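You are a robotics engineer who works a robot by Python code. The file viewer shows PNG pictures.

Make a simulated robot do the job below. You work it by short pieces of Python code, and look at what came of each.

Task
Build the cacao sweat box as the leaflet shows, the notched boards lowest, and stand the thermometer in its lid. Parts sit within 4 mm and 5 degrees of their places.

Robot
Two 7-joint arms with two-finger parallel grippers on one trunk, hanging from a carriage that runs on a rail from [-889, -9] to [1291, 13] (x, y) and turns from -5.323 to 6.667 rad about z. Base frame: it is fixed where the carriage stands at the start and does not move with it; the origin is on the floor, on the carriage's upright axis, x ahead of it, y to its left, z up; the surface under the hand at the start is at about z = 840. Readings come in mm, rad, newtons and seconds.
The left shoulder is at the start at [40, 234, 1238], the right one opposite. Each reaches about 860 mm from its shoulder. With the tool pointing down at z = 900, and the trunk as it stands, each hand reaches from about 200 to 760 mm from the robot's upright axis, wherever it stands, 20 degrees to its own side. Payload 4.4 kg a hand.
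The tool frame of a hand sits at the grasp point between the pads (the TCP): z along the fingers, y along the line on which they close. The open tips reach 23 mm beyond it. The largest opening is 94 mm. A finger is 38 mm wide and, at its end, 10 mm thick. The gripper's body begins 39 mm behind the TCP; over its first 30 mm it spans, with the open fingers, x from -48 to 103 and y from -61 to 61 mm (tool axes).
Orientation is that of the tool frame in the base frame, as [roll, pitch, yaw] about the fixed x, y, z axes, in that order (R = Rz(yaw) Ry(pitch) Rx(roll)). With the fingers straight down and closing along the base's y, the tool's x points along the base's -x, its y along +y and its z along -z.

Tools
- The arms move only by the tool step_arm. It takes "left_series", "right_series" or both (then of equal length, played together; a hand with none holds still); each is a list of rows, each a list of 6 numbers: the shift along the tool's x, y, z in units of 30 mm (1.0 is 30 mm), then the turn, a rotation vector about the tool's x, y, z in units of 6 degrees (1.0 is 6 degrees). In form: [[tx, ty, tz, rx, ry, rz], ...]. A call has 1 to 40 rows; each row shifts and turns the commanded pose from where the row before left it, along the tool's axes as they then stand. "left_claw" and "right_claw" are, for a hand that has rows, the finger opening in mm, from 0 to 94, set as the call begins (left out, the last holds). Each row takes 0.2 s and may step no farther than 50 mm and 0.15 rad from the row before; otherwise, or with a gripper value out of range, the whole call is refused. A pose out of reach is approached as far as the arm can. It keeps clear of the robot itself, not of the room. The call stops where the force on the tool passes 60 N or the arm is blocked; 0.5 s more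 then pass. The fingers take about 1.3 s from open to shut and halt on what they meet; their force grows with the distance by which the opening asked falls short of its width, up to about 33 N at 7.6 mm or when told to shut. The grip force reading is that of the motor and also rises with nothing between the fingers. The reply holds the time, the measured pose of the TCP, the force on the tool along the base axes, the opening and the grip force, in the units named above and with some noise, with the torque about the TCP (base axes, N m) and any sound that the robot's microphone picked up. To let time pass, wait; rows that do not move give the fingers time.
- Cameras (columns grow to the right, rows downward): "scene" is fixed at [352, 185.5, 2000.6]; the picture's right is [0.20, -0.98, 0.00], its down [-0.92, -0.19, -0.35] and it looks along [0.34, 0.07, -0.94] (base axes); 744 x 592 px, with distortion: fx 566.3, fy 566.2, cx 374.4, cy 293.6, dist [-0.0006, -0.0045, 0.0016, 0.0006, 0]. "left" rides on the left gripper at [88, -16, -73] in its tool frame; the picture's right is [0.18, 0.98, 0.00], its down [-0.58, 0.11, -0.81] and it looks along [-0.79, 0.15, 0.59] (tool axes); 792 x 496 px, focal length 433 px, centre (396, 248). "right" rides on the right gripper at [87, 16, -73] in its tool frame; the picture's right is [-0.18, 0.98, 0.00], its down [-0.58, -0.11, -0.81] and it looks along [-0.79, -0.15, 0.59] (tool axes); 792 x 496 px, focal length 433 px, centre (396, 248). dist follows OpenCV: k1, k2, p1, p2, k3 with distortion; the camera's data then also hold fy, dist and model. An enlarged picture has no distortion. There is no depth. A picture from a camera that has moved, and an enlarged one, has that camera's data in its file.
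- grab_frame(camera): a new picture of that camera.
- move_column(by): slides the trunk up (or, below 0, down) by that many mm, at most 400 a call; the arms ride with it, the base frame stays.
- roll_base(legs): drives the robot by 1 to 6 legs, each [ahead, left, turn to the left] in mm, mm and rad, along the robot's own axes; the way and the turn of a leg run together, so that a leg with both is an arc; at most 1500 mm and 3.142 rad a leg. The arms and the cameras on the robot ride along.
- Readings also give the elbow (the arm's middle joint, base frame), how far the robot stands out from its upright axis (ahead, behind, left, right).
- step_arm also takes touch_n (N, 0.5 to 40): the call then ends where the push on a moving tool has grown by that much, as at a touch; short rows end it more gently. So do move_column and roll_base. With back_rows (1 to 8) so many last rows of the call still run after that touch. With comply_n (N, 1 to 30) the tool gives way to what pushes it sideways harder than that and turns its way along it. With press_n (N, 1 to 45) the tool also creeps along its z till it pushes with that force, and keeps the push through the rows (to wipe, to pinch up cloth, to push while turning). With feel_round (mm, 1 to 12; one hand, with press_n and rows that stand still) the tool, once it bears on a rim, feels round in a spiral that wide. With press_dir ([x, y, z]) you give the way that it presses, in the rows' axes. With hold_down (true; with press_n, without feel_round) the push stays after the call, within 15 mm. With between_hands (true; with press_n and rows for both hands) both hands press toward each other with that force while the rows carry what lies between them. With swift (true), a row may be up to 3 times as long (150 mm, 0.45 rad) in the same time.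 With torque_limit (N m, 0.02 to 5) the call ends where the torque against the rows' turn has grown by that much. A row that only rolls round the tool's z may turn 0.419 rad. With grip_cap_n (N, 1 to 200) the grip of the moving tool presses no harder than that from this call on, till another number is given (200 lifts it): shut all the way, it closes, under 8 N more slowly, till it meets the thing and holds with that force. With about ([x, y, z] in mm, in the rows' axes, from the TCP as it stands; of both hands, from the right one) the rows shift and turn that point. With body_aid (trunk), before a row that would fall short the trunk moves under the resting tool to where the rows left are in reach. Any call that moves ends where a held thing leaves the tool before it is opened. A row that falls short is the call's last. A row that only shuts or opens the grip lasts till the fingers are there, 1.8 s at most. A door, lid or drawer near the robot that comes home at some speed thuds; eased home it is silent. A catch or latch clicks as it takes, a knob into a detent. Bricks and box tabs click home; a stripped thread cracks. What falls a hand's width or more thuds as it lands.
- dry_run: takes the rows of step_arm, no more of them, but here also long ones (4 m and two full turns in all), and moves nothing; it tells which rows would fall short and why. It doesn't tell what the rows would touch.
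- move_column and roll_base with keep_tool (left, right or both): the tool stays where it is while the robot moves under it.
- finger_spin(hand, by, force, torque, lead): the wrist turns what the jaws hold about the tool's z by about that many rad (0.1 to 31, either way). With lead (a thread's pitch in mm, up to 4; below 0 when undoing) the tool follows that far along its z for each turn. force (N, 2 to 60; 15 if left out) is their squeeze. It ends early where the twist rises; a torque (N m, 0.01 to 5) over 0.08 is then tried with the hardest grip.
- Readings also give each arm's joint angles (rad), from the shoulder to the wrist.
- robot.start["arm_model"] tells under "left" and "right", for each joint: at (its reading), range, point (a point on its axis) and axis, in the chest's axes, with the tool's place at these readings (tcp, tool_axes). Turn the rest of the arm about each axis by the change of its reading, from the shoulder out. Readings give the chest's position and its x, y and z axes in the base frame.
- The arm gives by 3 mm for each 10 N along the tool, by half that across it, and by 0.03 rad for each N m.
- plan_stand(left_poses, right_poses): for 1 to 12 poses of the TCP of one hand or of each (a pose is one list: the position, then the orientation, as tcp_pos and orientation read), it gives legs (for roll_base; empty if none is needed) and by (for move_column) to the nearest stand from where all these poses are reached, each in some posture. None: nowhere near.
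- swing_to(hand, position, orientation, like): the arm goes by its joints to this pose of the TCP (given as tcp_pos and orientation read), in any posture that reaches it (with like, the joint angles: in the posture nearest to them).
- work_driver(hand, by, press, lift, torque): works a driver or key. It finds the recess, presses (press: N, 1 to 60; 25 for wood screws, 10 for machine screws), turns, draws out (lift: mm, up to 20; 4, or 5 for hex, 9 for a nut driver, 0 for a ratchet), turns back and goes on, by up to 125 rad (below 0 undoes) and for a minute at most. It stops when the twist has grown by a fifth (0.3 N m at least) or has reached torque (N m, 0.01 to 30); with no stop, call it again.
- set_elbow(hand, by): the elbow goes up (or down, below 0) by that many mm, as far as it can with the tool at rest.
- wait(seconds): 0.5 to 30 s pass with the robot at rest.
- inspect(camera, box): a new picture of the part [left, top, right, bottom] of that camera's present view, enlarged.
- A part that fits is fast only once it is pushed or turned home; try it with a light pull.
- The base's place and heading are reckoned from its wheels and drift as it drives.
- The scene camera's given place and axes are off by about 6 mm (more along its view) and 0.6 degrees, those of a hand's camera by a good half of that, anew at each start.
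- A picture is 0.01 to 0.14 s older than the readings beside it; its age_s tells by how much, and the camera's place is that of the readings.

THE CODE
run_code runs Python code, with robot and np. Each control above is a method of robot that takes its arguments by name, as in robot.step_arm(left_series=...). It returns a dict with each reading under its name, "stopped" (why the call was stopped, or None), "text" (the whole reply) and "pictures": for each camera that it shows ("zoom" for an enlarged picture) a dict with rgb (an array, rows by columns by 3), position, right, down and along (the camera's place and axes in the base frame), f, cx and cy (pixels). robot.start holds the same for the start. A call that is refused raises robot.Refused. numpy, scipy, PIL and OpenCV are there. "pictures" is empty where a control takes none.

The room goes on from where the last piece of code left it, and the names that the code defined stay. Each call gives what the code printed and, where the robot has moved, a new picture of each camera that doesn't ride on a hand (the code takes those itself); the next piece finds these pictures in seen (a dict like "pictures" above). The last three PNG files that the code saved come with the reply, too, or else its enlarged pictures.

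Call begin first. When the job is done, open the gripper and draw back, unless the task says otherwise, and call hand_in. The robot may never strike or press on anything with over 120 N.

Request:
begin()

```text
The code runs in /workdir/runs/start0.
time_s: 0.0
left_tcp_pos: [339.1, 371.4, 1205.6]
left_orientation: [-3.141, -0.001, -3.139]
left_wrist_force: [-0.5, 0.5, 0.3]
left_torque: [-0.02, 0.04, 0.01]
left_finger_gap: 94.0
left_grip_force: 0.0
left_joint angles: [-0.133, 1.941, 0.363, 2.278, 1.99, -1.494, 0.784]
left_elbow: [88.5, 584.5, 1379.8]
right_tcp_pos: [558.4, 55.3, 1195.6]
right_orientation: [3.141, 0.0, -3.141]
right_wrist_force: [0.0, 0.3, 0.1]
right_torque: [0.0, 0.0, 0.02]
right_finger_gap: 94.0
right_grip_force: 0.1
right_joint angles: [1.738, 0.075, -1.478, 1.244, -1.443, 1.723, -1.955]
right_elbow: [409.3, -232.3, 1304.3]
trunk travel left (down, up): [-375.0, 395.0]
robot x, y, heading: [-1.0, 3.0, -0.002]
stands out: [609.0, 94.0, 662.0, 303.0]
chest position: [0.1, 0.5, 1237.3]
chest axes: [[1.0, 0.0, 0.0], [0.0, 1.0, 0.0], [0.0, 0.0, 1.0]]
at 0 s; pictures: scene
```

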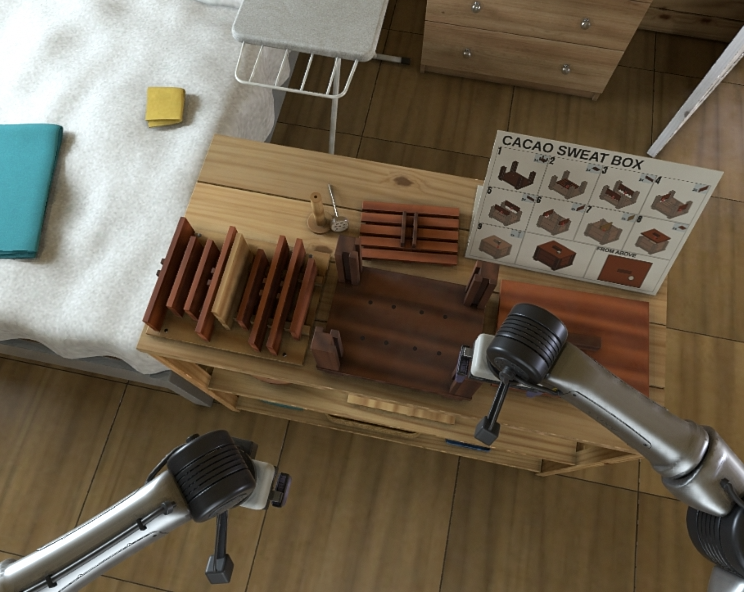

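```python
from PIL import Image
print(robot.start.keys())
print(robot.start["arm_model"])
def save(p,name):
    Image.fromarray(np.asarray(p['rgb']).astype('uint8')).save(name)
r=robot.inspect(camera="scene",box=[465,120,735,305]); save(r['pictures']['zoom'],'a.png'); print(r['text'])
r=robot.inspect(camera="scene",box=[130,180,350,370]); save(r['pictures']['zoom'],'b.png')
r=robot.inspect(camera="scene",box=[295,175,535,410]); save(r['pictures']['zoom'],'c.png')
print({k:(v if k!='rgb' else v.shape) for k,v in r['pictures']['zoom'].items()})
print({k:(v if k!='rgb' else v.shape) for k,v in robot.start['pictures']['scene'].items()})
```

```text
dict_keys(['stopped', 'text', 'time_s', 'left_tcp_pos', 'left_orientation', 'left_wrist_force', 'left_torque', 'left_finger_gap', 'left_grip_force', 'left_joint angles', 'left_elbow', 'right_tcp_pos', 'right_orientation', 'right_wrist_force', 'right_torque', 'right_finger_gap', 'right_grip_force', 'right_joint angles', 'right_elbow', 'trunk travel left (down, up)', 'robot x, y, heading', 'stands out', 'chest position', 'chest axes', 'pictures', 'arm_model'])
{'left': {'at': [-0.13247, 1.94046, 0.36303, 2.27765, 1.98915, -1.4933, 0.78418], 'range': [[-1.15192, 2.96706], [-0.40143, 2.56563], [-2.56563, 2.56563], [0.03491, 2.51327], [-2.86234, 2.86234], [-2.00713, 2.00713], [-3.00197, 3.00197]], 'point': [[40.0, 161.4, 0.0], [40.0, 234.3, 0.0], [45.4, 339.1, 40.3], [88.2, 579.5, 140.5], [182.7, 525.9, 145.2], [339.1, 370.2, 128.2], [339.2, 370.2, 73.2]], 'axis': [[0.0, -1.0, 0.0], [0.9912, 0.0, -0.1321], [-0.0477, -0.9324, -0.3581], [0.2368, 0.3378, -0.911], [-0.7069, 0.7031, 0.077], [-0.7053, -0.709, -0.0003], [-0.0005, 0.0001, 1.0]], 'slides': [False, False, False, False, False, False, False], 'tcp': [339.2, 370.2, -33.8], 'tool_axes':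 [[-1.0, -0.0014, -0.0005], [-0.0014, 1.0, -0.0001], [0.0005, -0.0001, -1.0]]}, 'right': {'at': [1.73887, 0.07418, -1.47794, 1.2439, -1.44409, 1.72299, -1.95494], 'range': [[-1.15192, 2.96706], [-0.40143, 2.56563], [-2.56563, 2.56563], [0.03491, 2.51327], [-2.86234, 2.86234], [-2.00713, 2.00713], [-3.00197, 3.00197]], 'point': [[40.0, -161.4, 0.0], [40.0, -234.4, 0.0], [150.5, -242.7, 18.8], [410.0, -231.1, 65.7], [477.1, -147.8, 85.5], [559.0, 55.1, 119.1], [559.0, 55.1, 64.1]], 'axis': [[0.0, -1.0, 0.0], [0.1673, 0.0, -0.9859], [0.9832, -0.0741, 0.1668], [-0.1733, -0.0925, 0.9805], [0.37, 0.9165, 0.1518], [-0.9273, 0.3743, 0.0002], [-0.0001, 0.0003, -1.0]], 'slides': [False, False, False, False, False, False, False], 'tcp': [558.9, 55.2, -42.9], 'tool_axes': [[-1.0, -0.0005, 0.0001], [-0.0005, 1.0, 0.0003], [-0.0001, 0.0003, -1.0]]}}
2.75 times; it has an f, cx and cy of its own
{'position': array([ 352. ,  185.5, 2000.6]), 'right': array([ 0.1994, -0.9799,  0.    ]), 'down': array([-0.9183, -0.1868, -0.3491]), 'along': array([ 0.3421,  0.0696, -0.9371]), 'f': 1421.5, 'cx': 270.2, 'cy': 298.0, 'age_s': 0.05, 'rgb': (590, 744, 3)}
{'position': array([ 352. ,  185.5, 2000.6]), 'right': array([ 0.1994, -0.9799,  0.    ]), 'down': array([-0.9183, -0.1868, -0.3491]), 'along': array([ 0.3421,  0.0696, -0.9371]), 'f': 566.3, 'cx': 374.4, 'cy': 293.6, 'fy': 566.2, 'dist': array([-0.0006, -0.0045,  0.0016,  0.0006,  0.    ]), 'model': 'radial', 'age_s': 0.05, 'rgb': (592, 744, 3)}
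at 0 s; pictures: a.png, b.png, c.png
```

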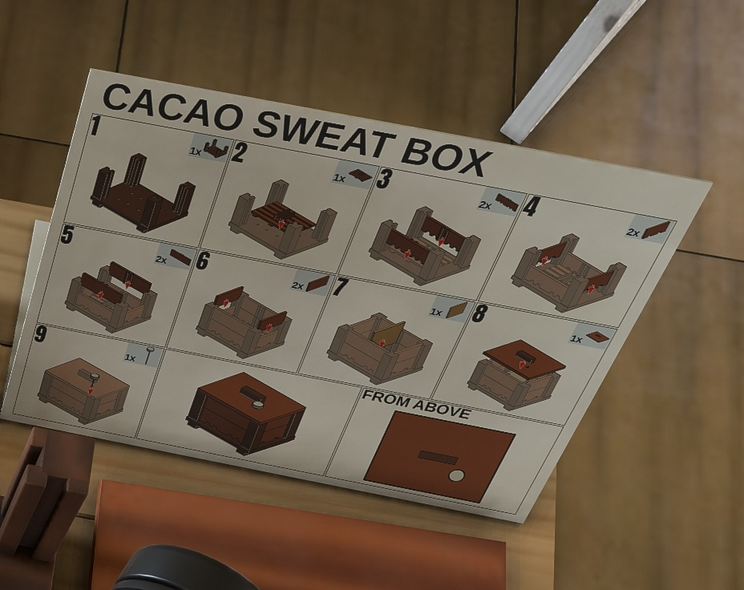

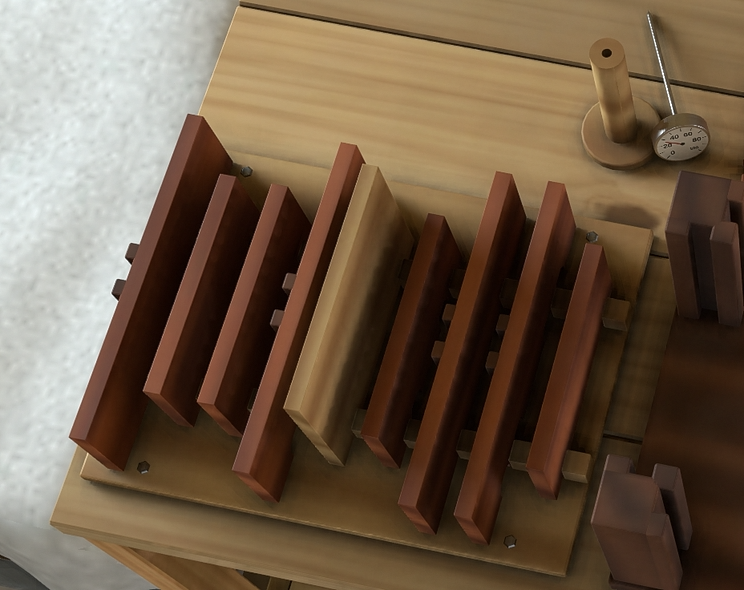

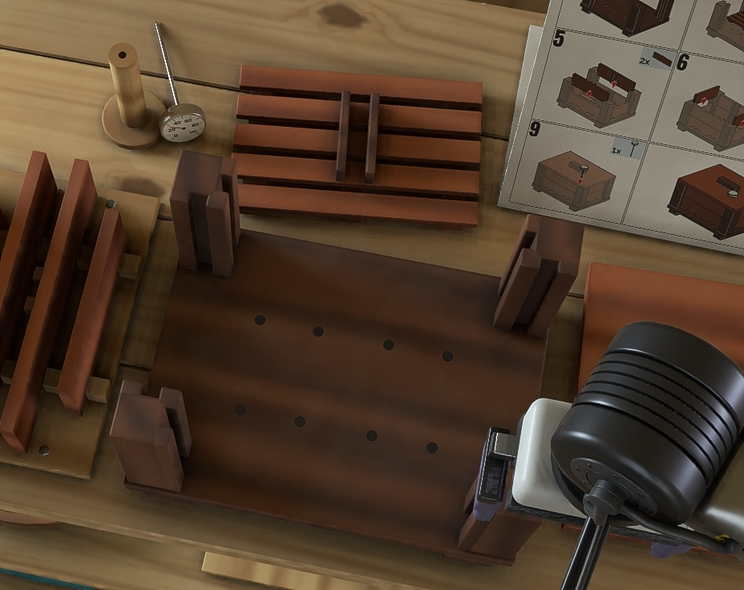

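```python
r=robot.inspect(camera="scene",box=[485,145,609,235]); save(r['pictures']['zoom'],'a.png'); print(r['text'])
r=robot.inspect(camera="scene",box=[590,160,714,255]); save(r['pictures']['zoom'],'b.png')
r=robot.inspect(camera="scene",box=[465,195,589,290]); save(r['pictures']['zoom'],'c.png')
```

```text
6.00 times; it has an f, cx and cy of its own
at 0 s; pictures: a.png, b.png, c.png
```

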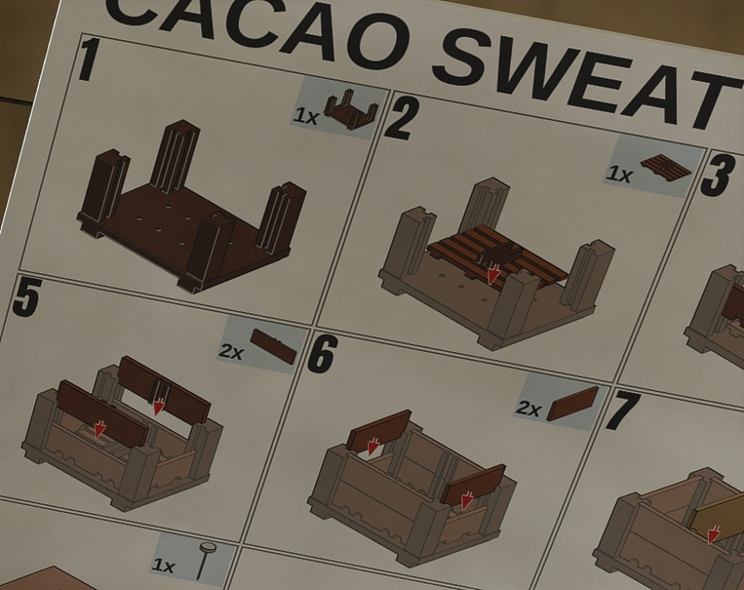

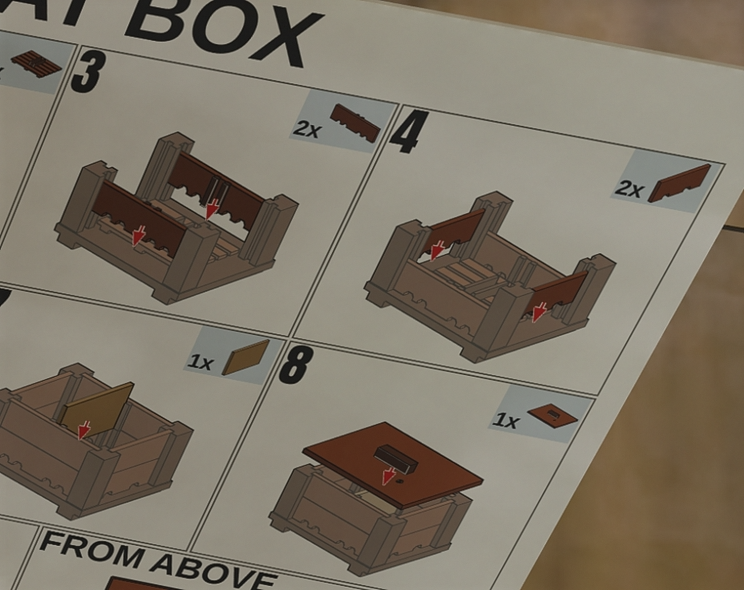

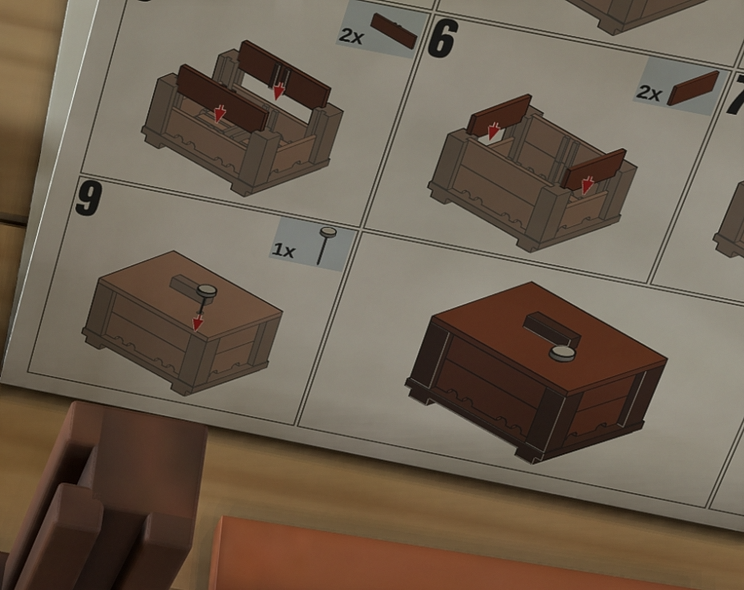

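```python
r=robot.inspect(camera="scene",box=[565,205,689,300]); save(r['pictures']['zoom'],'a.png'); print(r['text'])
r=robot.grab_frame(camera="left"); save(r['pictures']['left'],'b.png'); print(r['text'])
r=robot.grab_frame(camera="right"); save(r['pictures']['right'],'c.png')
print({k:(v if k!='rgb' else v.shape) for k,v in r['pictures']['right'].items()})
```

```text
5.99 times; it has an f, cx and cy of its own
taken
{'position': array([ 472.5,   71. , 1267.2]), 'right': array([1.824e-01, 9.832e-01, 5.000e-04]), 'down': array([ 0.5813, -0.1083,  0.8064]), 'along': array([ 0.7929, -0.1468, -0.5914]), 'f': 432.6, 'cx': 396.0, 'cy': 248.0, 'age_s': 0.044, 'rgb': (496, 792, 3)}
at 0 s; pictures: a.png, b.png, c.png
```

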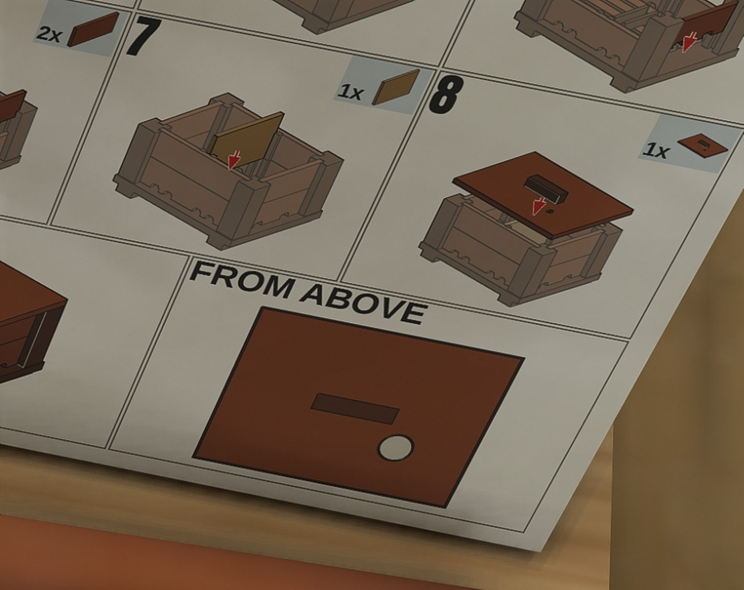

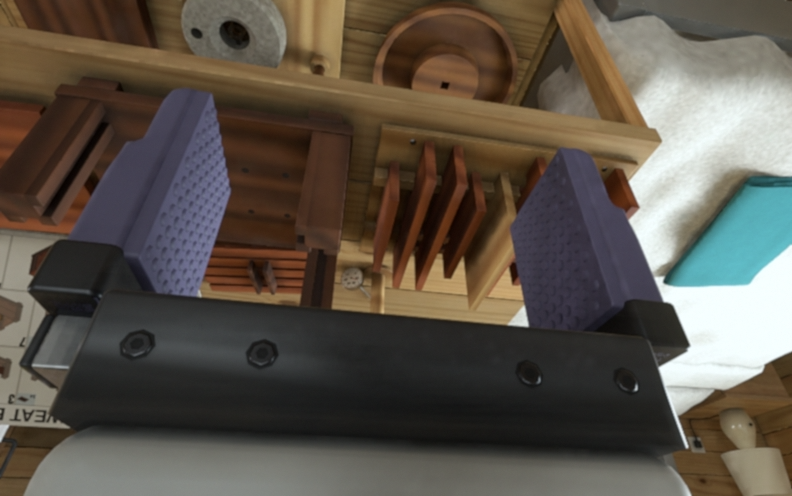

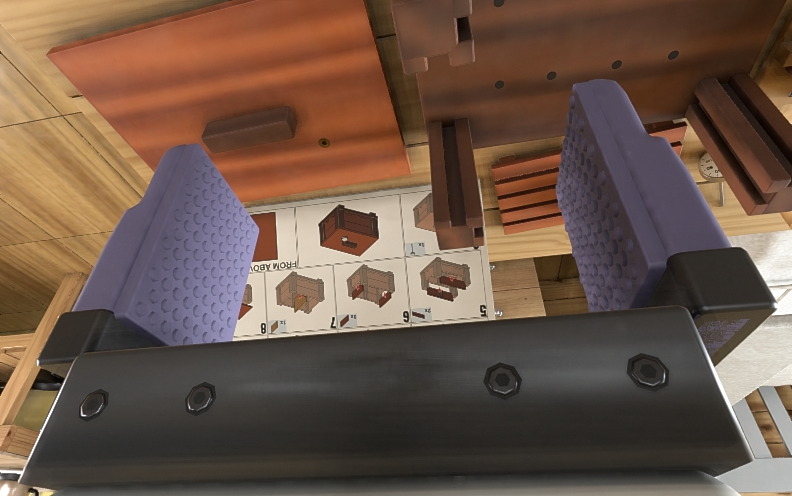

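```python
import cv2
from scipy.spatial.transform import Rotation as Rot
np.set_printoptions(precision=1,suppress=True,linewidth=150)
def ray(p,u,v):
    if 'dist' in p:
        K=np.array([[p['f'],0,p['cx']],[0,p.get('fy',p['f']),p['cy']],[0,0,1]])
        x,y=cv2.undistortPoints(np.array([[[u,v]]],float),K,np.array(p['dist']))[0,0]
    else:
        x=(u-p['cx'])/p['f']; y=(v-p['cy'])/p['f']
    d=x*np.array(p['right'])+y*np.array(p['down'])+np.array(p['along'])
    return np.array(p['position'],float), d/np.linalg.norm(d)
def onz(p,u,v,z):
    o,d=ray(p,u,v); return o+d*(z-o[2])/d[2]
def proj(p,X):
    X=np.atleast_2d(np.array(X,float))-np.array(p['position'])
    z=X@np.array(p['along'])
    return np.stack([p['cx']+p['f']*(X@np.array(p['right']))/z, p['cy']+p['f']*(X@np.array(p['down']))/z],1)
def tri(*obs):
    A=np.zeros((3,3));b=np.zeros(3);rs=[]
    for p,u,v in obs:
        o,d=ray(p,u,v);M=np.eye(3)-np.outer(d,d);A+=M;b+=M@o;rs.append((o,M))
    X=np.linalg.solve(A,b)
    return X,[round(float(np.linalg.norm(M@(X-o))),1) for o,M in rs]
S=robot.start['pictures']['scene']
for n,(u,v,z) in dict(tabFL=(137,349,840),tabBL=(216,135,840),tabFR=(662,437,840),
   baseFL=(335,333,860),baseBR=(471,357,860),
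   lidTL=(503,280,850),lidTR=(649,302,850),slatTL=(373,196,860),slatBR=(458,262,860),
   therm=(340,226,850),thermtip=(330,185,840),holder=(320,220,840),
   rackFL=(154,322,850),rackFR=(302,357,850),rackBR=(327,253,850),
   b1a=(186,218,920),b1b=(146,322,920),b9a=(311,255,920),b9b=(292,330,920),leafBL=(467,255,840),leafBR=(656,295,840)).items():
    print(n,onz(S,u,v,z))
```

```text
tabFL [553.8 738.2 840. ]
tabBL [1104.5  734.1  840. ]
tabFR [ 591.2 -351.8  840. ]
baseFL [665.6 333.5 860. ]
baseBR [671.4  47.2 860. ]
lidTL [859.4   1.7 850. ]
lidTR [ 871.6 -312.8  850. ]
slatTL [1002.4  321.1  860. ]
slatBR [877.6 105.2 860. ]
therm [917.  380.2 850. ]
thermtip [1022.7  428.8  840. ]
holder [927.8 430.3 840. ]
rackFL [615.5 718.2 850. ]
rackFR [604.1 390.6 850. ]
rackBR [845.6 393.7 850. ]
b1a [835.8 696.4 920. ]
b1b [596.3 701.5 920. ]
b9a [804.5 412.8 920. ]
b9b [638.1 411.  920. ]
leafBL [907.8  86.5 840. ]
leafBR [ 895.7 -331.6  840. ]
at 0 s; pictures: none, as the robot has not moved
```

```python
from scipy.spatial.transform import Slerp
ST={'last':robot.start}
def upd(r):
    if 'left_tcp_pos' in r: ST['last']=r
    return r
def RofO(o): return Rot.from_euler('xyz',o).as_matrix()
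def OofR(R): return Rot.from_matrix(R).as_euler('xyz')
def pose(h,r=None):
    r=r or ST['last']; return np.array(r[h+'_tcp_pos'],float), RofO(r[h+'_orientation'])
def Rz(d): return Rot.from_euler('z',d,degrees=True).as_matrix()
def Ry(d): return Rot.from_euler('y',d,degrees=True).as_matrix()
def Rx(d): return Rot.from_euler('x',d,degrees=True).as_matrix()
R0=np.diag([-1.,1,-1])
def Rd(yaw=0,tilt=0): # yaw: direction the camera looks (deg from +x); tilt>0: camera looks more steeply down
    return Rz(yaw)@Ry(tilt)@R0
def rows_to(p0,R0_,p1,R1,step=25,ang=6,ease=True,nmin=1):
    p1=np.array(p1,float)
    rv=Rot.from_matrix(R0_.T@R1).as_rotvec()
    n=max(nmin,int(np.ceil(max(np.linalg.norm(p1-p0)/step,np.degrees(np.linalg.norm(rv))/ang))))
    w=np.ones(n)
    if ease and n>=3: w=np.r_[0.35,0.7,np.ones(n-1),0.7,0.35]
    s=np.r_[0,np.cumsum(w)/w.sum()]
    rows=[]
    for a,b in zip(s[:-1],s[1:]):
        Ra=R0_@Rot.from_rotvec(rv*a).as_matrix()
        rows.append(list(Ra.T@((p1-p0)*(b-a))/30)+list(np.degrees(rv*(b-a))/6))
    return [[float(x) for x in r] for r in rows]
def show(r=None,hs=('left','right')):
    r=r or ST['last']
    for h in hs:
        p,R=pose(h,r)
        print(h,'p',p,'z',np.round(R[:,2],3).tolist(),'yaw %.2f'%np.degrees(np.arctan2(-R[0,1],R[1,1])),'F',r[h+'_wrist_force'],'T',r[h+'_torque'],'gap',r[h+'_finger_gap'],'gf',r[h+'_grip_force'],'\n   q',r[h+'_joint angles'],'elb',r[h+'_elbow'])
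    if r.get('stopped'): print('STOPPED',r['stopped'])
    for l in r['text'].split('\n'):
        if 'sound' in l.lower() or 'heard' in l.lower(): print(l)
def go(h,p=None,R=None,claw=None,step=25,ang=6,ease=True,**kw):
    p0,Rc=pose(h)
    if p is None:p=p0
    if R is None:R=Rc
    rows=rows_to(p0,Rc,p,R,step,ang,ease)
    for i in range(0,len(rows),40):
        a={h+'_series':rows[i:i+40]}
        if claw is not None:a[h+'_claw']=claw
        r=upd(robot.step_arm(**a,**kw))
        if r['stopped']: print('STOP:',r['stopped']);break
    return r
def dry(h,*wps):
    p0,Rc=pose(h);rows=[]
    for p,R in wps:
        rows+=rows_to(p0,Rc,p,R,60,15,False);p0,Rc=np.array(p,float),R
    return robot.dry_run(**{h+'_series':rows})['text']
r=go('right',[380,-330,1230],Rd(0))
print(r['text'])
r=robot.inspect(camera="scene",box=[440,230,680,430]); save(r['pictures']['zoom'],'a.png')
print(robot.wait(seconds=0.5)['text'])
```

```text
time_s: 4.6
left_tcp_pos: [339.1, 371.4, 1205.6]
left_orientation: [-3.141, -0.001, -3.139]
left_wrist_force: [-0.8, -0.9, -0.9]
left_torque: [-0.01, 0.01, 0.02]
left_finger_gap: 94.0
left_grip_force: 0.1
left_joint angles: [-0.136, 1.937, 0.36, 2.281, 1.983, -1.489, 0.787]
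left_elbow: [86.0, 580.7, 1380.9]
right_tcp_pos: [381.0, -330.2, 1228.2]
right_orientation: [3.139, 0.0, -3.141]
right_wrist_force: [-0.2, 0.3, -0.7]
right_torque: [-0.01, 0.0, -0.03]
right_finger_gap: 94.0
right_grip_force: 0.0
right_joint angles: [1.751, 1.216, -1.297, 2.175, -1.255, 1.892, -2.122]
right_elbow: [193.2, -577.2, 1277.1]
right joints allow a turn about the tool's z of: [5.061, -0.873]
trunk travel left (down, up): [-375.0, 395.0]
robot x, y, heading: [-1.0, 3.0, -0.002]
stands out: [433.0, 94.0, 662.0, 649.0]
chest position: [-0.1, 1.0, 1241.3]
chest axes: [[1.0, 0.0, -0.0001], [0.0, 1.0, 0.0], [0.0001, 0.0, 1.0]]
time_s: 5.1
left_tcp_pos: [339.1, 371.4, 1205.6]
left_orientation: [-3.141, -0.001, -3.139]
left_wrist_force: [-0.8, -0.2, 0.8]
left_mean force: [-0.06, -0.07, 0.18]
left_torque: [0.04, 0.02, -0.02]
left_finger_gap: 94.0
left_grip_force: 0.0
left_joint angles: [-0.136, 1.937, 0.36, 2.281, 1.983, -1.489, 0.787]
left_elbow: [86.0, 580.7, 1380.9]
right_tcp_pos: [381.2, -329.8, 1228.2]
right_orientation: [3.141, 0.0, -3.141]
right_wrist_force: [0.2, -0.2, -0.3]
right_mean force: [0.02, 0.01, -0.34]
right_torque: [0.0, -0.02, 0.02]
right_finger_gap: 94.0
right_grip_force: 0.1
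right_joint angles: [1.751, 1.215, -1.297, 2.175, -1.255, 1.892, -2.122]
right_elbow: [193.5, -573.1, 1277.6]
trunk travel left (down, up): [-375.0, 395.0]
robot x, y, heading: [-1.0, 3.0, -0.002]
stands out: [433.0, 94.0, 662.0, 649.0]
chest position: [-0.0, 1.0, 1241.3]
chest axes: [[1.0, 0.0, 0.0], [0.0, 1.0, 0.0], [0.0, 0.0, 1.0]]
at 5 s; pictures: scene, a.png
```

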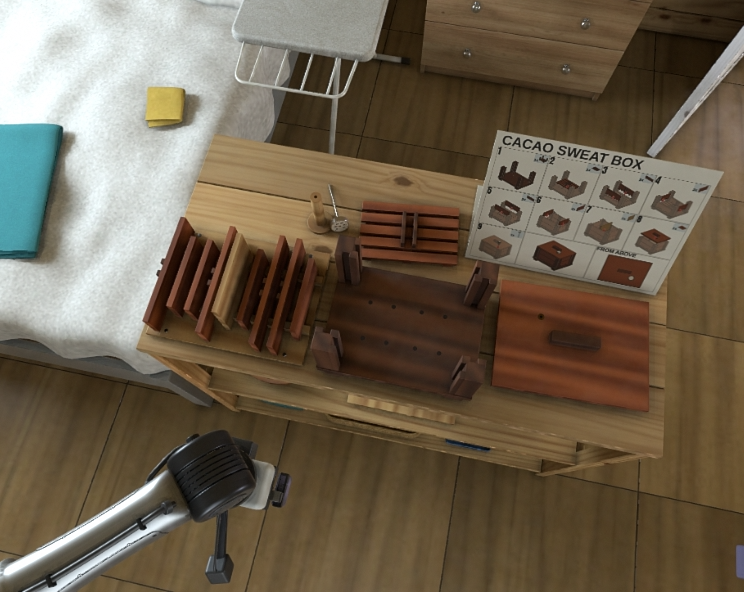

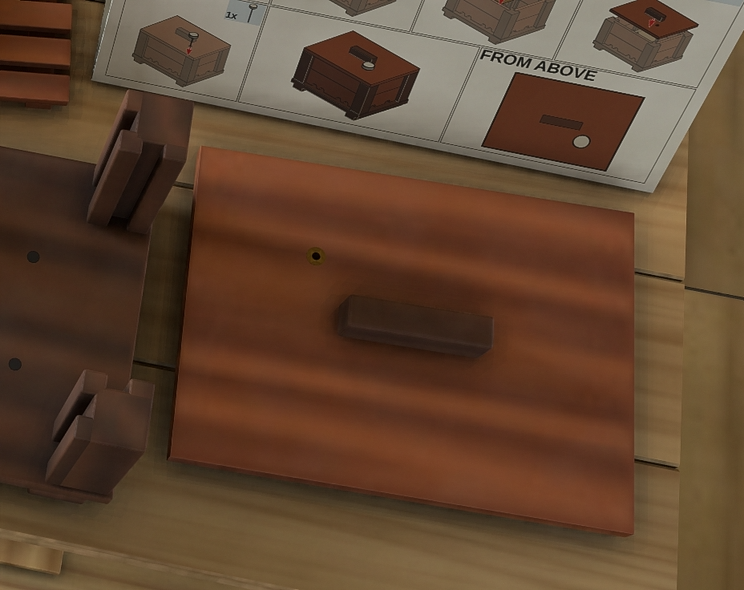

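```python
P={}
def zoom(cam,box,key=None,fn=None):
    p=robot.inspect(camera=cam,box=[int(b) for b in box])['pictures']['zoom']
    if key:P[key]=p
    if fn:save(p,fn)
    return p
def grab(cam,key=None,fn=None):
    p=robot.grab_frame(camera=cam)['pictures'][cam]
    p['hand']=cam
    if cam!='scene': p['tcp']=pose(cam)
    if key:P[key]=p
    if fn:save(p,fn)
    return p
P['s0']=seen['scene']
zoom('scene',[490,270,660,420],'s_lid');zoom('scene',[130,205,260,350],'s_rackL');zoom('scene',[220,220,340,370],'s_rackR')
zoom('scene',[290,175,414,274],'s_therm','a.png');zoom('scene',[300,225,510,410],'s_base','b.png');zoom('scene',[350,185,474,284],'s_slat','c.png')
```

```text
at 5 s; pictures: a.png, b.png, c.png
```

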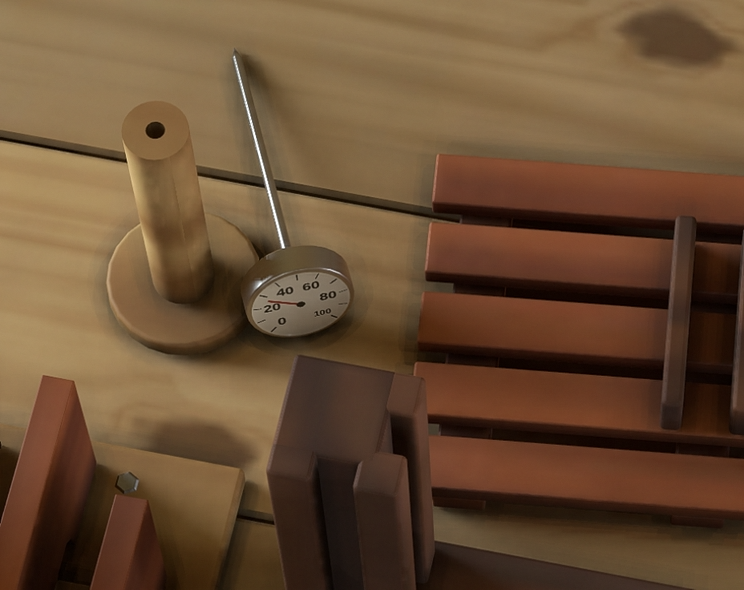

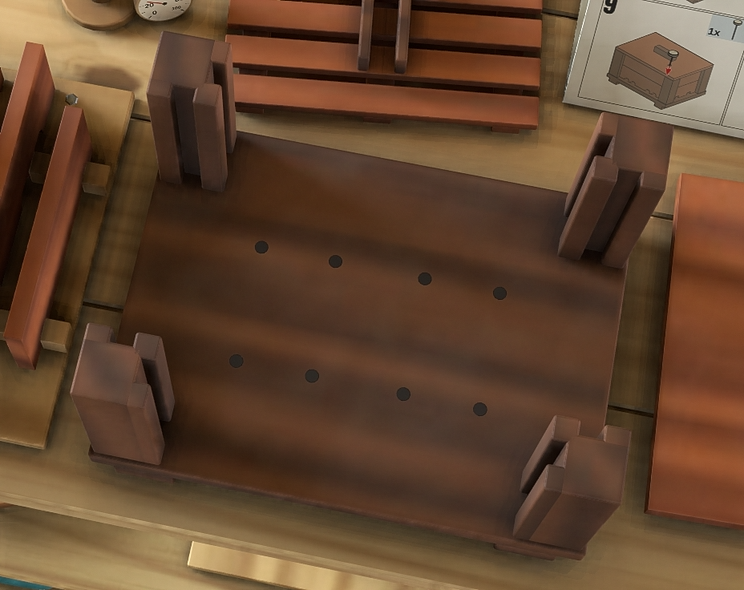

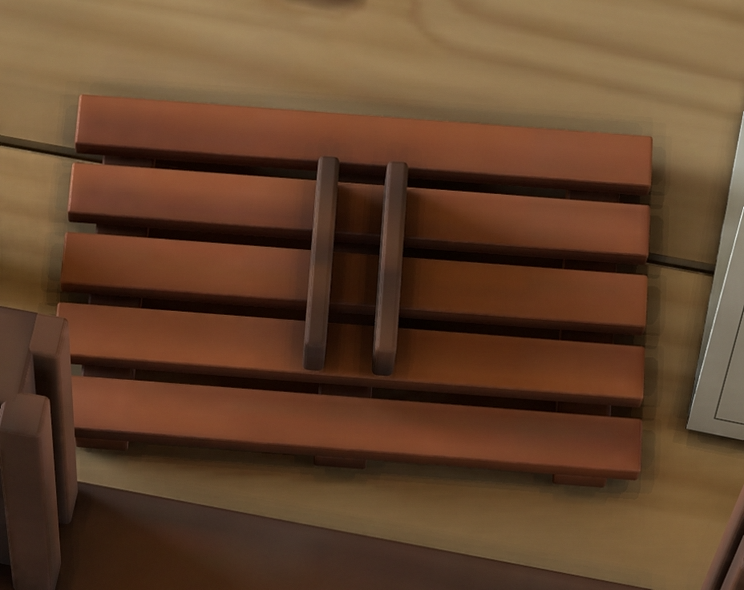

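```python
r=upd(robot.roll_base(legs=[[290,0,0]]));print(r['text'])
grab('left','L0','a.png');grab('right','R0','b.png')
print(dry('left',([600,400,1200],Rd(0,25))))
```

```text
time_s: 7.5
left_tcp_pos: [626.2, 373.2, 1204.9]
left_orientation: [-3.142, 0.001, -3.135]
left_wrist_force: [0.1, 0.0, 0.5]
left_torque: [-0.02, 0.0, -0.04]
left_finger_gap: 94.0
left_grip_force: 0.0
left_joint angles: [-0.136, 1.937, 0.36, 2.281, 1.983, -1.489, 0.787]
left_elbow: [376.8, 583.3, 1378.4]
right_tcp_pos: [670.4, -327.5, 1228.1]
right_orientation: [-3.142, 0.0, -3.139]
right_wrist_force: [-0.6, 0.0, 0.2]
right_torque: [0.0, 0.02, -0.02]
right_finger_gap: 94.0
right_grip_force: 0.0
right_joint angles: [1.751, 1.215, -1.297, 2.175, -1.255, 1.892, -2.122]
right_elbow: [482.7, -571.6, 1278.7]
trunk travel left (down, up): [-378.0, 392.0]
robot x, y, heading: [287.2, 1.0, 0.003]
stands out: [433.0, 94.0, 662.0, 649.0]
chest position: [287.4, 2.1, 1240.5]
chest axes: [[1.0, 0.0036, 0.0002], [-0.0036, 1.0, 0.0], [-0.0002, 0.0, 1.0]]
every row is in reach
at 7 s; pictures: scene, a.png, b.png
```

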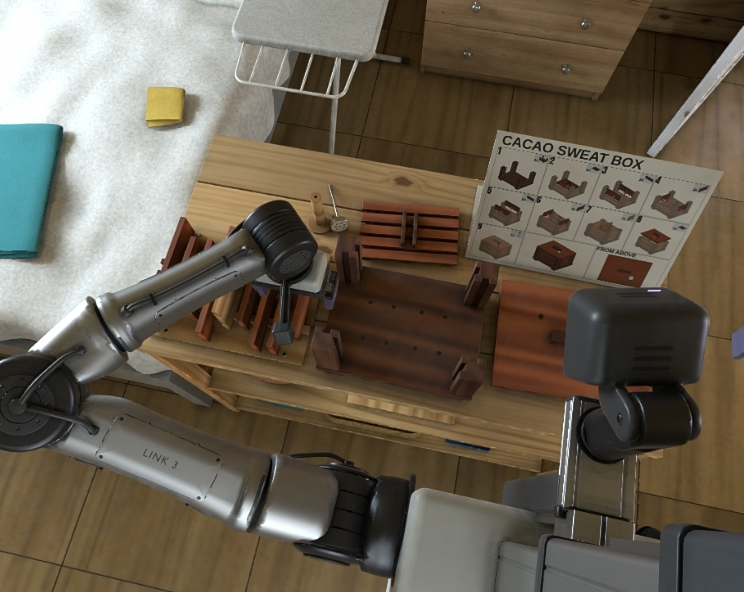

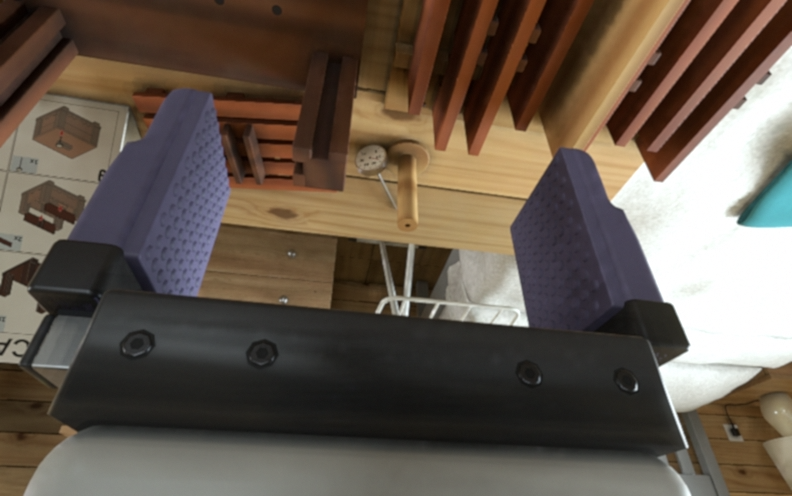

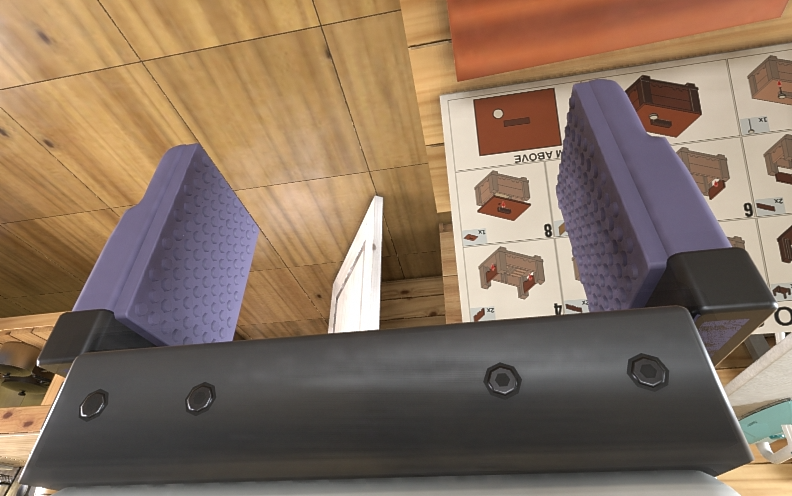

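```python
def flip(p):
    q=dict(p);H,W=p['rgb'].shape[:2]
    q['rgb']=np.ascontiguousarray(p['rgb'][::-1,::-1]);q['right']=-np.array(p['right']);q['down']=-np.array(p['down']);q['cx']=W-p['cx'];q['cy']=H-p['cy'];q['flipped']=True
    return q
def bright(p,g=0.7):
    a=np.asarray(p['rgb']).astype(float)/255
    return (255*a**g).astype('uint8')
def save(p,name,g=0.75): Image.fromarray(bright(p,g)).save(name)
LASTV={}
def grab(cam,key=None,fn=None):
    p=robot.grab_frame(camera=cam)['pictures'][cam]
    if cam!='scene':
        p=flip(p);p['tcp']=pose(cam)
    p['hand']=cam;LASTV[cam]=p
    if key:P[key]=p
    if fn:save(p,fn)
    return p
def zoom(cam,box,key=None,fn=None):
    if cam!='scene': box=[792-box[2],496-box[3],792-box[0],496-box[1]]
    p=robot.inspect(camera=cam,box=[int(round(b)) for b in box])['pictures']['zoom']
    if cam!='scene':
        p=flip(p);p['tcp']=pose(cam)
    p['hand']=cam
    if key:P[key]=p
    if fn:save(p,fn)
    return p
def zoomat(cam,X,mag=4,key=None,fn=None,fresh=True):
    v=grab(cam) if fresh else LASTV[cam]
    H,W=v['rgb'].shape[:2]
    u=proj(v,X)[0];w=W/mag;h=H/mag
    l=np.clip(u[0]-w/2,0,W-w);t=np.clip(u[1]-h/2,0,H-h)
    return zoom(cam,[l,t,l+w,t+h],key,fn)
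r=go('left',[520,560,1110],Rd(0,0));show(hs=['left'])
grab('left','L1','a.png')
zoom('left',[200,240,600,490],'L1z','b.png')
```

```text
left p [ 521.3  560.1 1111. ] z [0.003, -0.002, -1.0] yaw 0.38 F [0.4, 0.4, -0.1] T [0.03, -0.01, -0.01] gap 94.0 gf 0.0 
   q [-0.84, 1.089, 1.225, 2.192, 1.491, -2.011, 0.182] elb [224.4, 585.4, 1136.0]
at 11 s; pictures: scene, a.png, b.png
```

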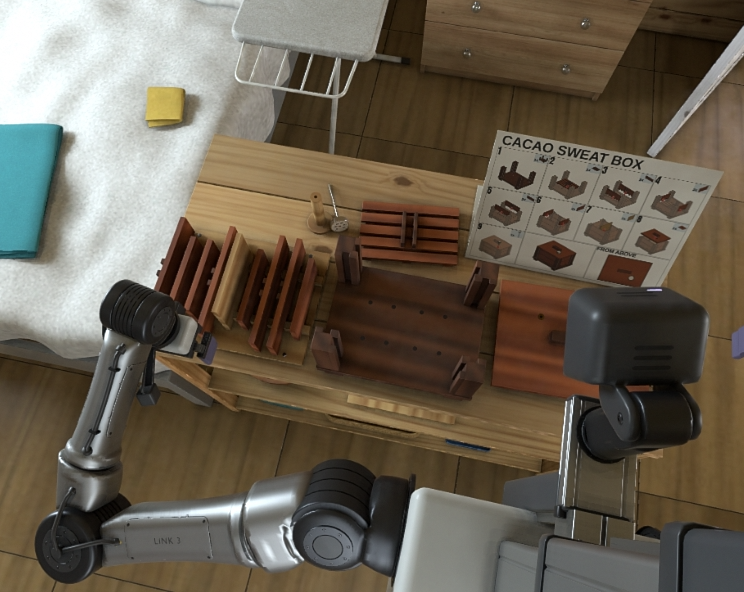

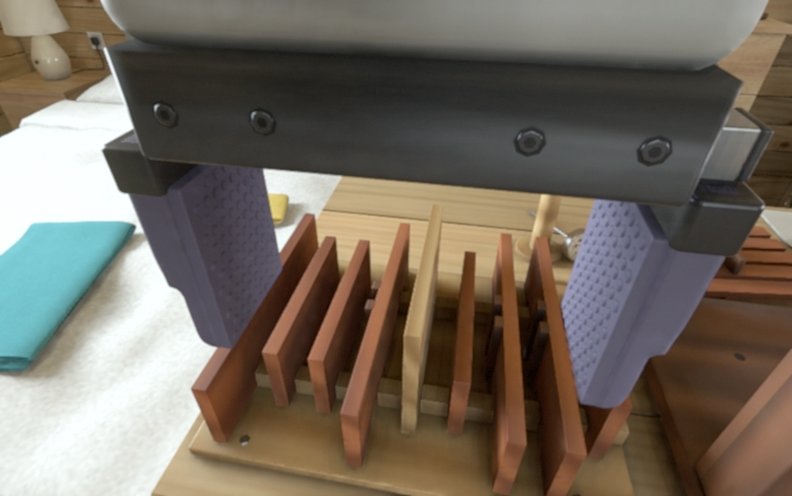

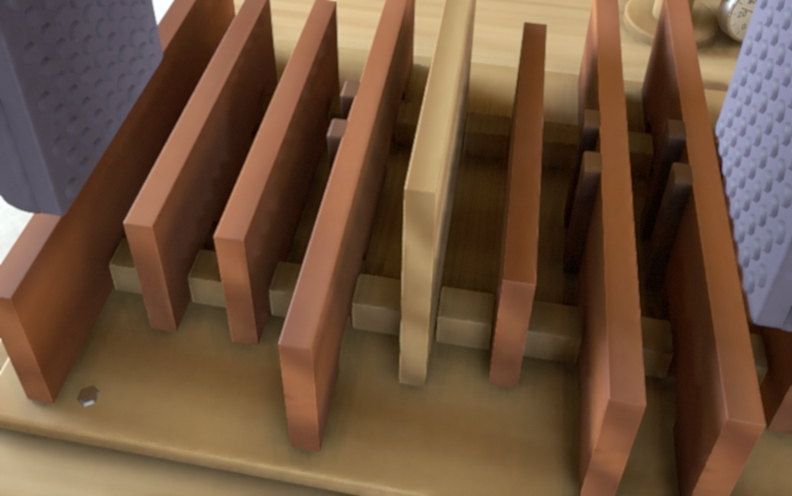

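```python
r=upd(robot.move_column(by=70));show()
print(dry('left',([560,400,1080],Rd(35,0))))
r=go('left',[560,400,1080],Rd(35,0));show(hs=['left'])
grab('left','L2','a.png')
zoomat('left',[680,500,880],2.2,'L2z','b.png')
```

```text
left p [ 520.4  561.1 1177.7] z [0.0, 0.0, -1.0] yaw -0.21 F [-0.2, -0.1, -0.6] T [0.0, 0.0, 0.01] gap 94.0 gf 0.1 
   q [-0.843, 1.091, 1.222, 2.192, 1.487, -2.007, 0.175] elb [224.4, 579.3, 1202.9]
right p [ 670.3 -324.8 1297.4] z [-0.0, 0.0, -1.0] yaw 0.15 F [0.4, 0.3, -0.2] T [0.01, -0.01, -0.02] gap 94.0 gf 0.2 
   q [1.751, 1.215, -1.299, 2.175, -1.257, 1.892, -2.122] elb [485.6, -571.1, 1350.6]
every row is in reach
left p [ 559.3  399.  1081.8] z [-0.005, 0.001, -1.0] yaw 35.50 F [-0.3, 0.1, -1.7] T [-0.03, -0.05, -0.01] gap 94.0 gf 0.0 
   q [-0.801, 1.395, 0.616, 2.478, 1.346, -1.553, 1.408] elb [311.7, 608.2, 1256.5]
at 15 s; pictures: scene, a.png, b.png
```

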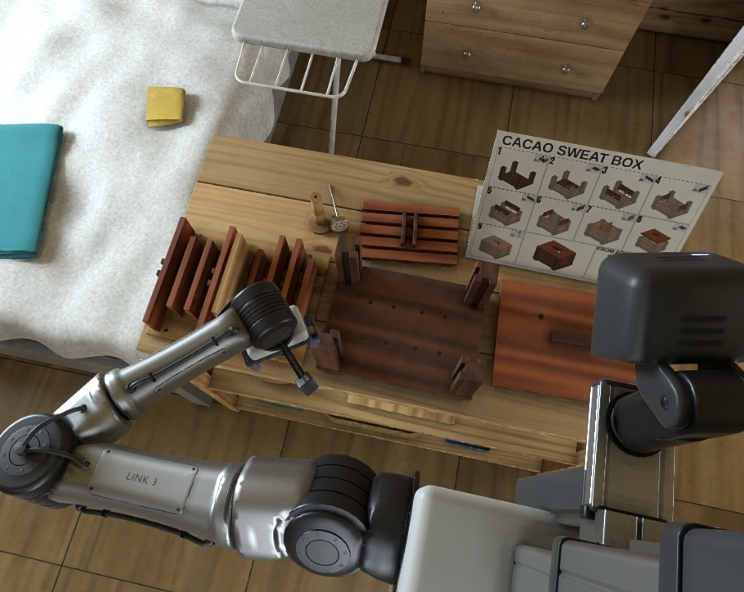

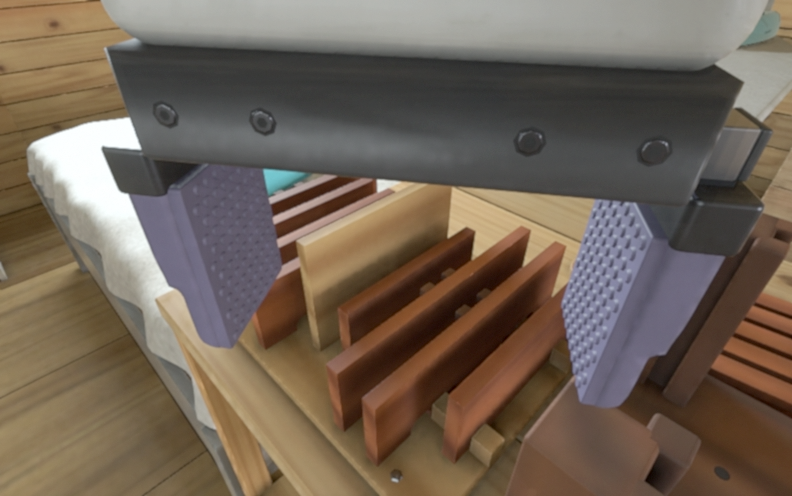

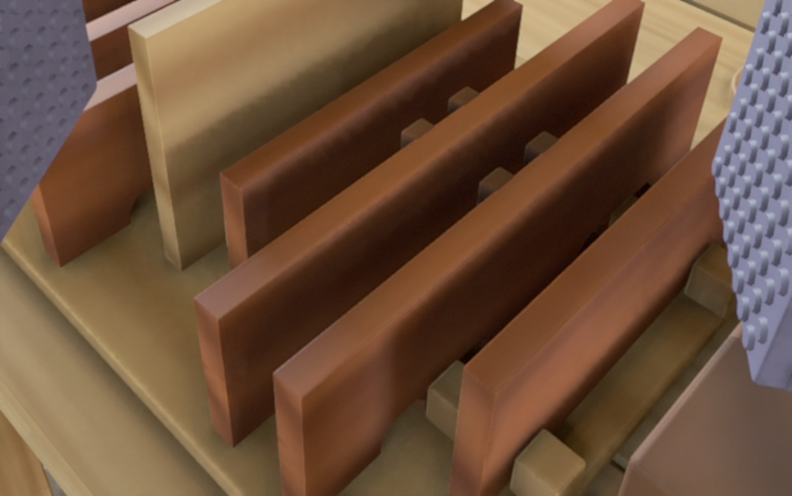

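```python
def camtool(p):
    t,R=p['tcp']; return R.T@(np.array(p['position'])-t), R.T@np.stack([p['right'],p['down'],p['along']],1)
CT={'left':camtool(P['L1']),'right':camtool(P['R0'])}
for k in ['L0','L1','L2']:
    print(np.round(camtool(P[k])[0],2).tolist(),np.round(camtool(P[k])[1],4).tolist())
CT['right']=camtool(grab('right'))
def lookpose(h,X,yaw,tilt,d,uv=(400,370)):
    c,M=CT[h];v=M@np.array([(uv[0]-396)/432.6,(uv[1]-248)/432.6,1]);v/=np.linalg.norm(v)
    R=Rd(yaw,tilt);return np.array(X,float)-R@(c+d*v),R
BC=np.array([760,190,862.])
for yaw,tilt in [(0,20),(-45,20),(-90,20),(-135,20),(45,20),(90,20)]:
    p,R=lookpose('left',BC,yaw,tilt,320);print(yaw,p,dry('left',(p,R)))
```

```text
[88.62, -14.29, -73.29] [[0.1834, -0.5808, -0.793], [0.983, 0.1088, 0.1477], [0.0004, -0.8067, 0.591]]
[87.58, -14.64, -72.44] [[-0.1833, 0.5835, -0.791], [-0.983, -0.1079, 0.1481], [0.0011, 0.8048, 0.5934]]
[87.18, -15.22, -74.29] [[-0.1821, 0.5795, -0.7944], [-0.9833, -0.1072, 0.147], [0.0, 0.8079, 0.5894]]
0 [ 722.2  171.2 1067.6] every row is in reach
-45 [ 719.9  203.5 1067.6] every row is in reach
-90 [ 741.2  227.8 1067.6] every row is in reach
-135 [ 773.5  230.1 1067.6] every row is in reach
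45 [ 746.5  149.9 1067.6] every row is in reach
90 [ 778.8  152.2 1067.6] every row is in reach
at 15 s; pictures: scene
```

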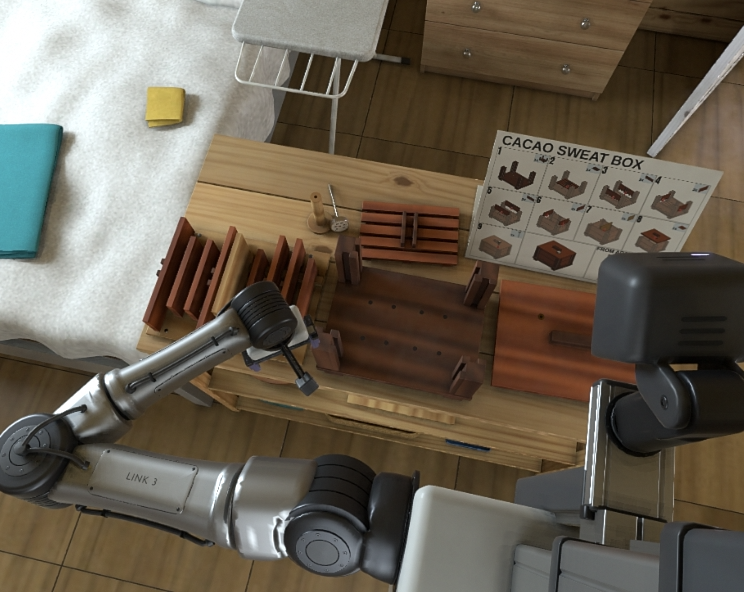

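```python
def settle(t=0.5): return upd(robot.wait(seconds=t))
p,R=lookpose('left',BC,0,20,320)
go('left',[600,350,1110],Rd(10,5));go('left',p,R);print(p)
for i in range(5):
    r=ST['last'];g=grab('left');c,M=camtool(g)
    print(r['left_tcp_pos'],r['left_orientation'],g['position'],np.round(c,2).tolist(),r['left_joint angles'])
    settle()
print(robot.grab_frame(camera='left').keys())
grab('left','c0','a.png');zoomat('left',BC,2,'c0z','b.png')
```

```text
[ 722.2  171.2 1067.6]
[707.6, 191.0, 1074.0] [-3.141, -0.313, -3.12] [ 647.1  175.  1170.4] [87.56, -14.73, -72.98] [-1.159, 2.559, 0.764, 1.972, 2.044, -1.065, 1.035]
[707.4, 191.5, 1074.0] [-3.141, -0.313, -3.121] [ 648.9  175.1 1169.5] [85.37, -15.24, -72.74] [-1.157, 2.559, 0.764, 1.97, 2.046, -1.066, 1.033]
[707.4, 191.6, 1074.0] [-3.141, -0.313, -3.121] [ 648.9  175.2 1169.5] [85.37, -15.24, -72.74] [-1.157, 2.559, 0.764, 1.97, 2.046, -1.066, 1.033]
[707.4, 191.6, 1074.0] [-3.141, -0.313, -3.121] [ 648.9  175.2 1169.5] [85.37, -15.24, -72.74] [-1.157, 2.559, 0.764, 1.97, 2.046, -1.066, 1.033]
[707.4, 191.6, 1074.0] [-3.141, -0.313, -3.121] [ 648.9  175.2 1169.5] [85.37, -15.24, -72.74] [-1.157, 2.559, 0.764, 1.97, 2.046, -1.066, 1.033]
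dict_keys(['stopped', 'text', 'taken', 'pictures'])
at 22 s; pictures: scene, a.png, b.png
```

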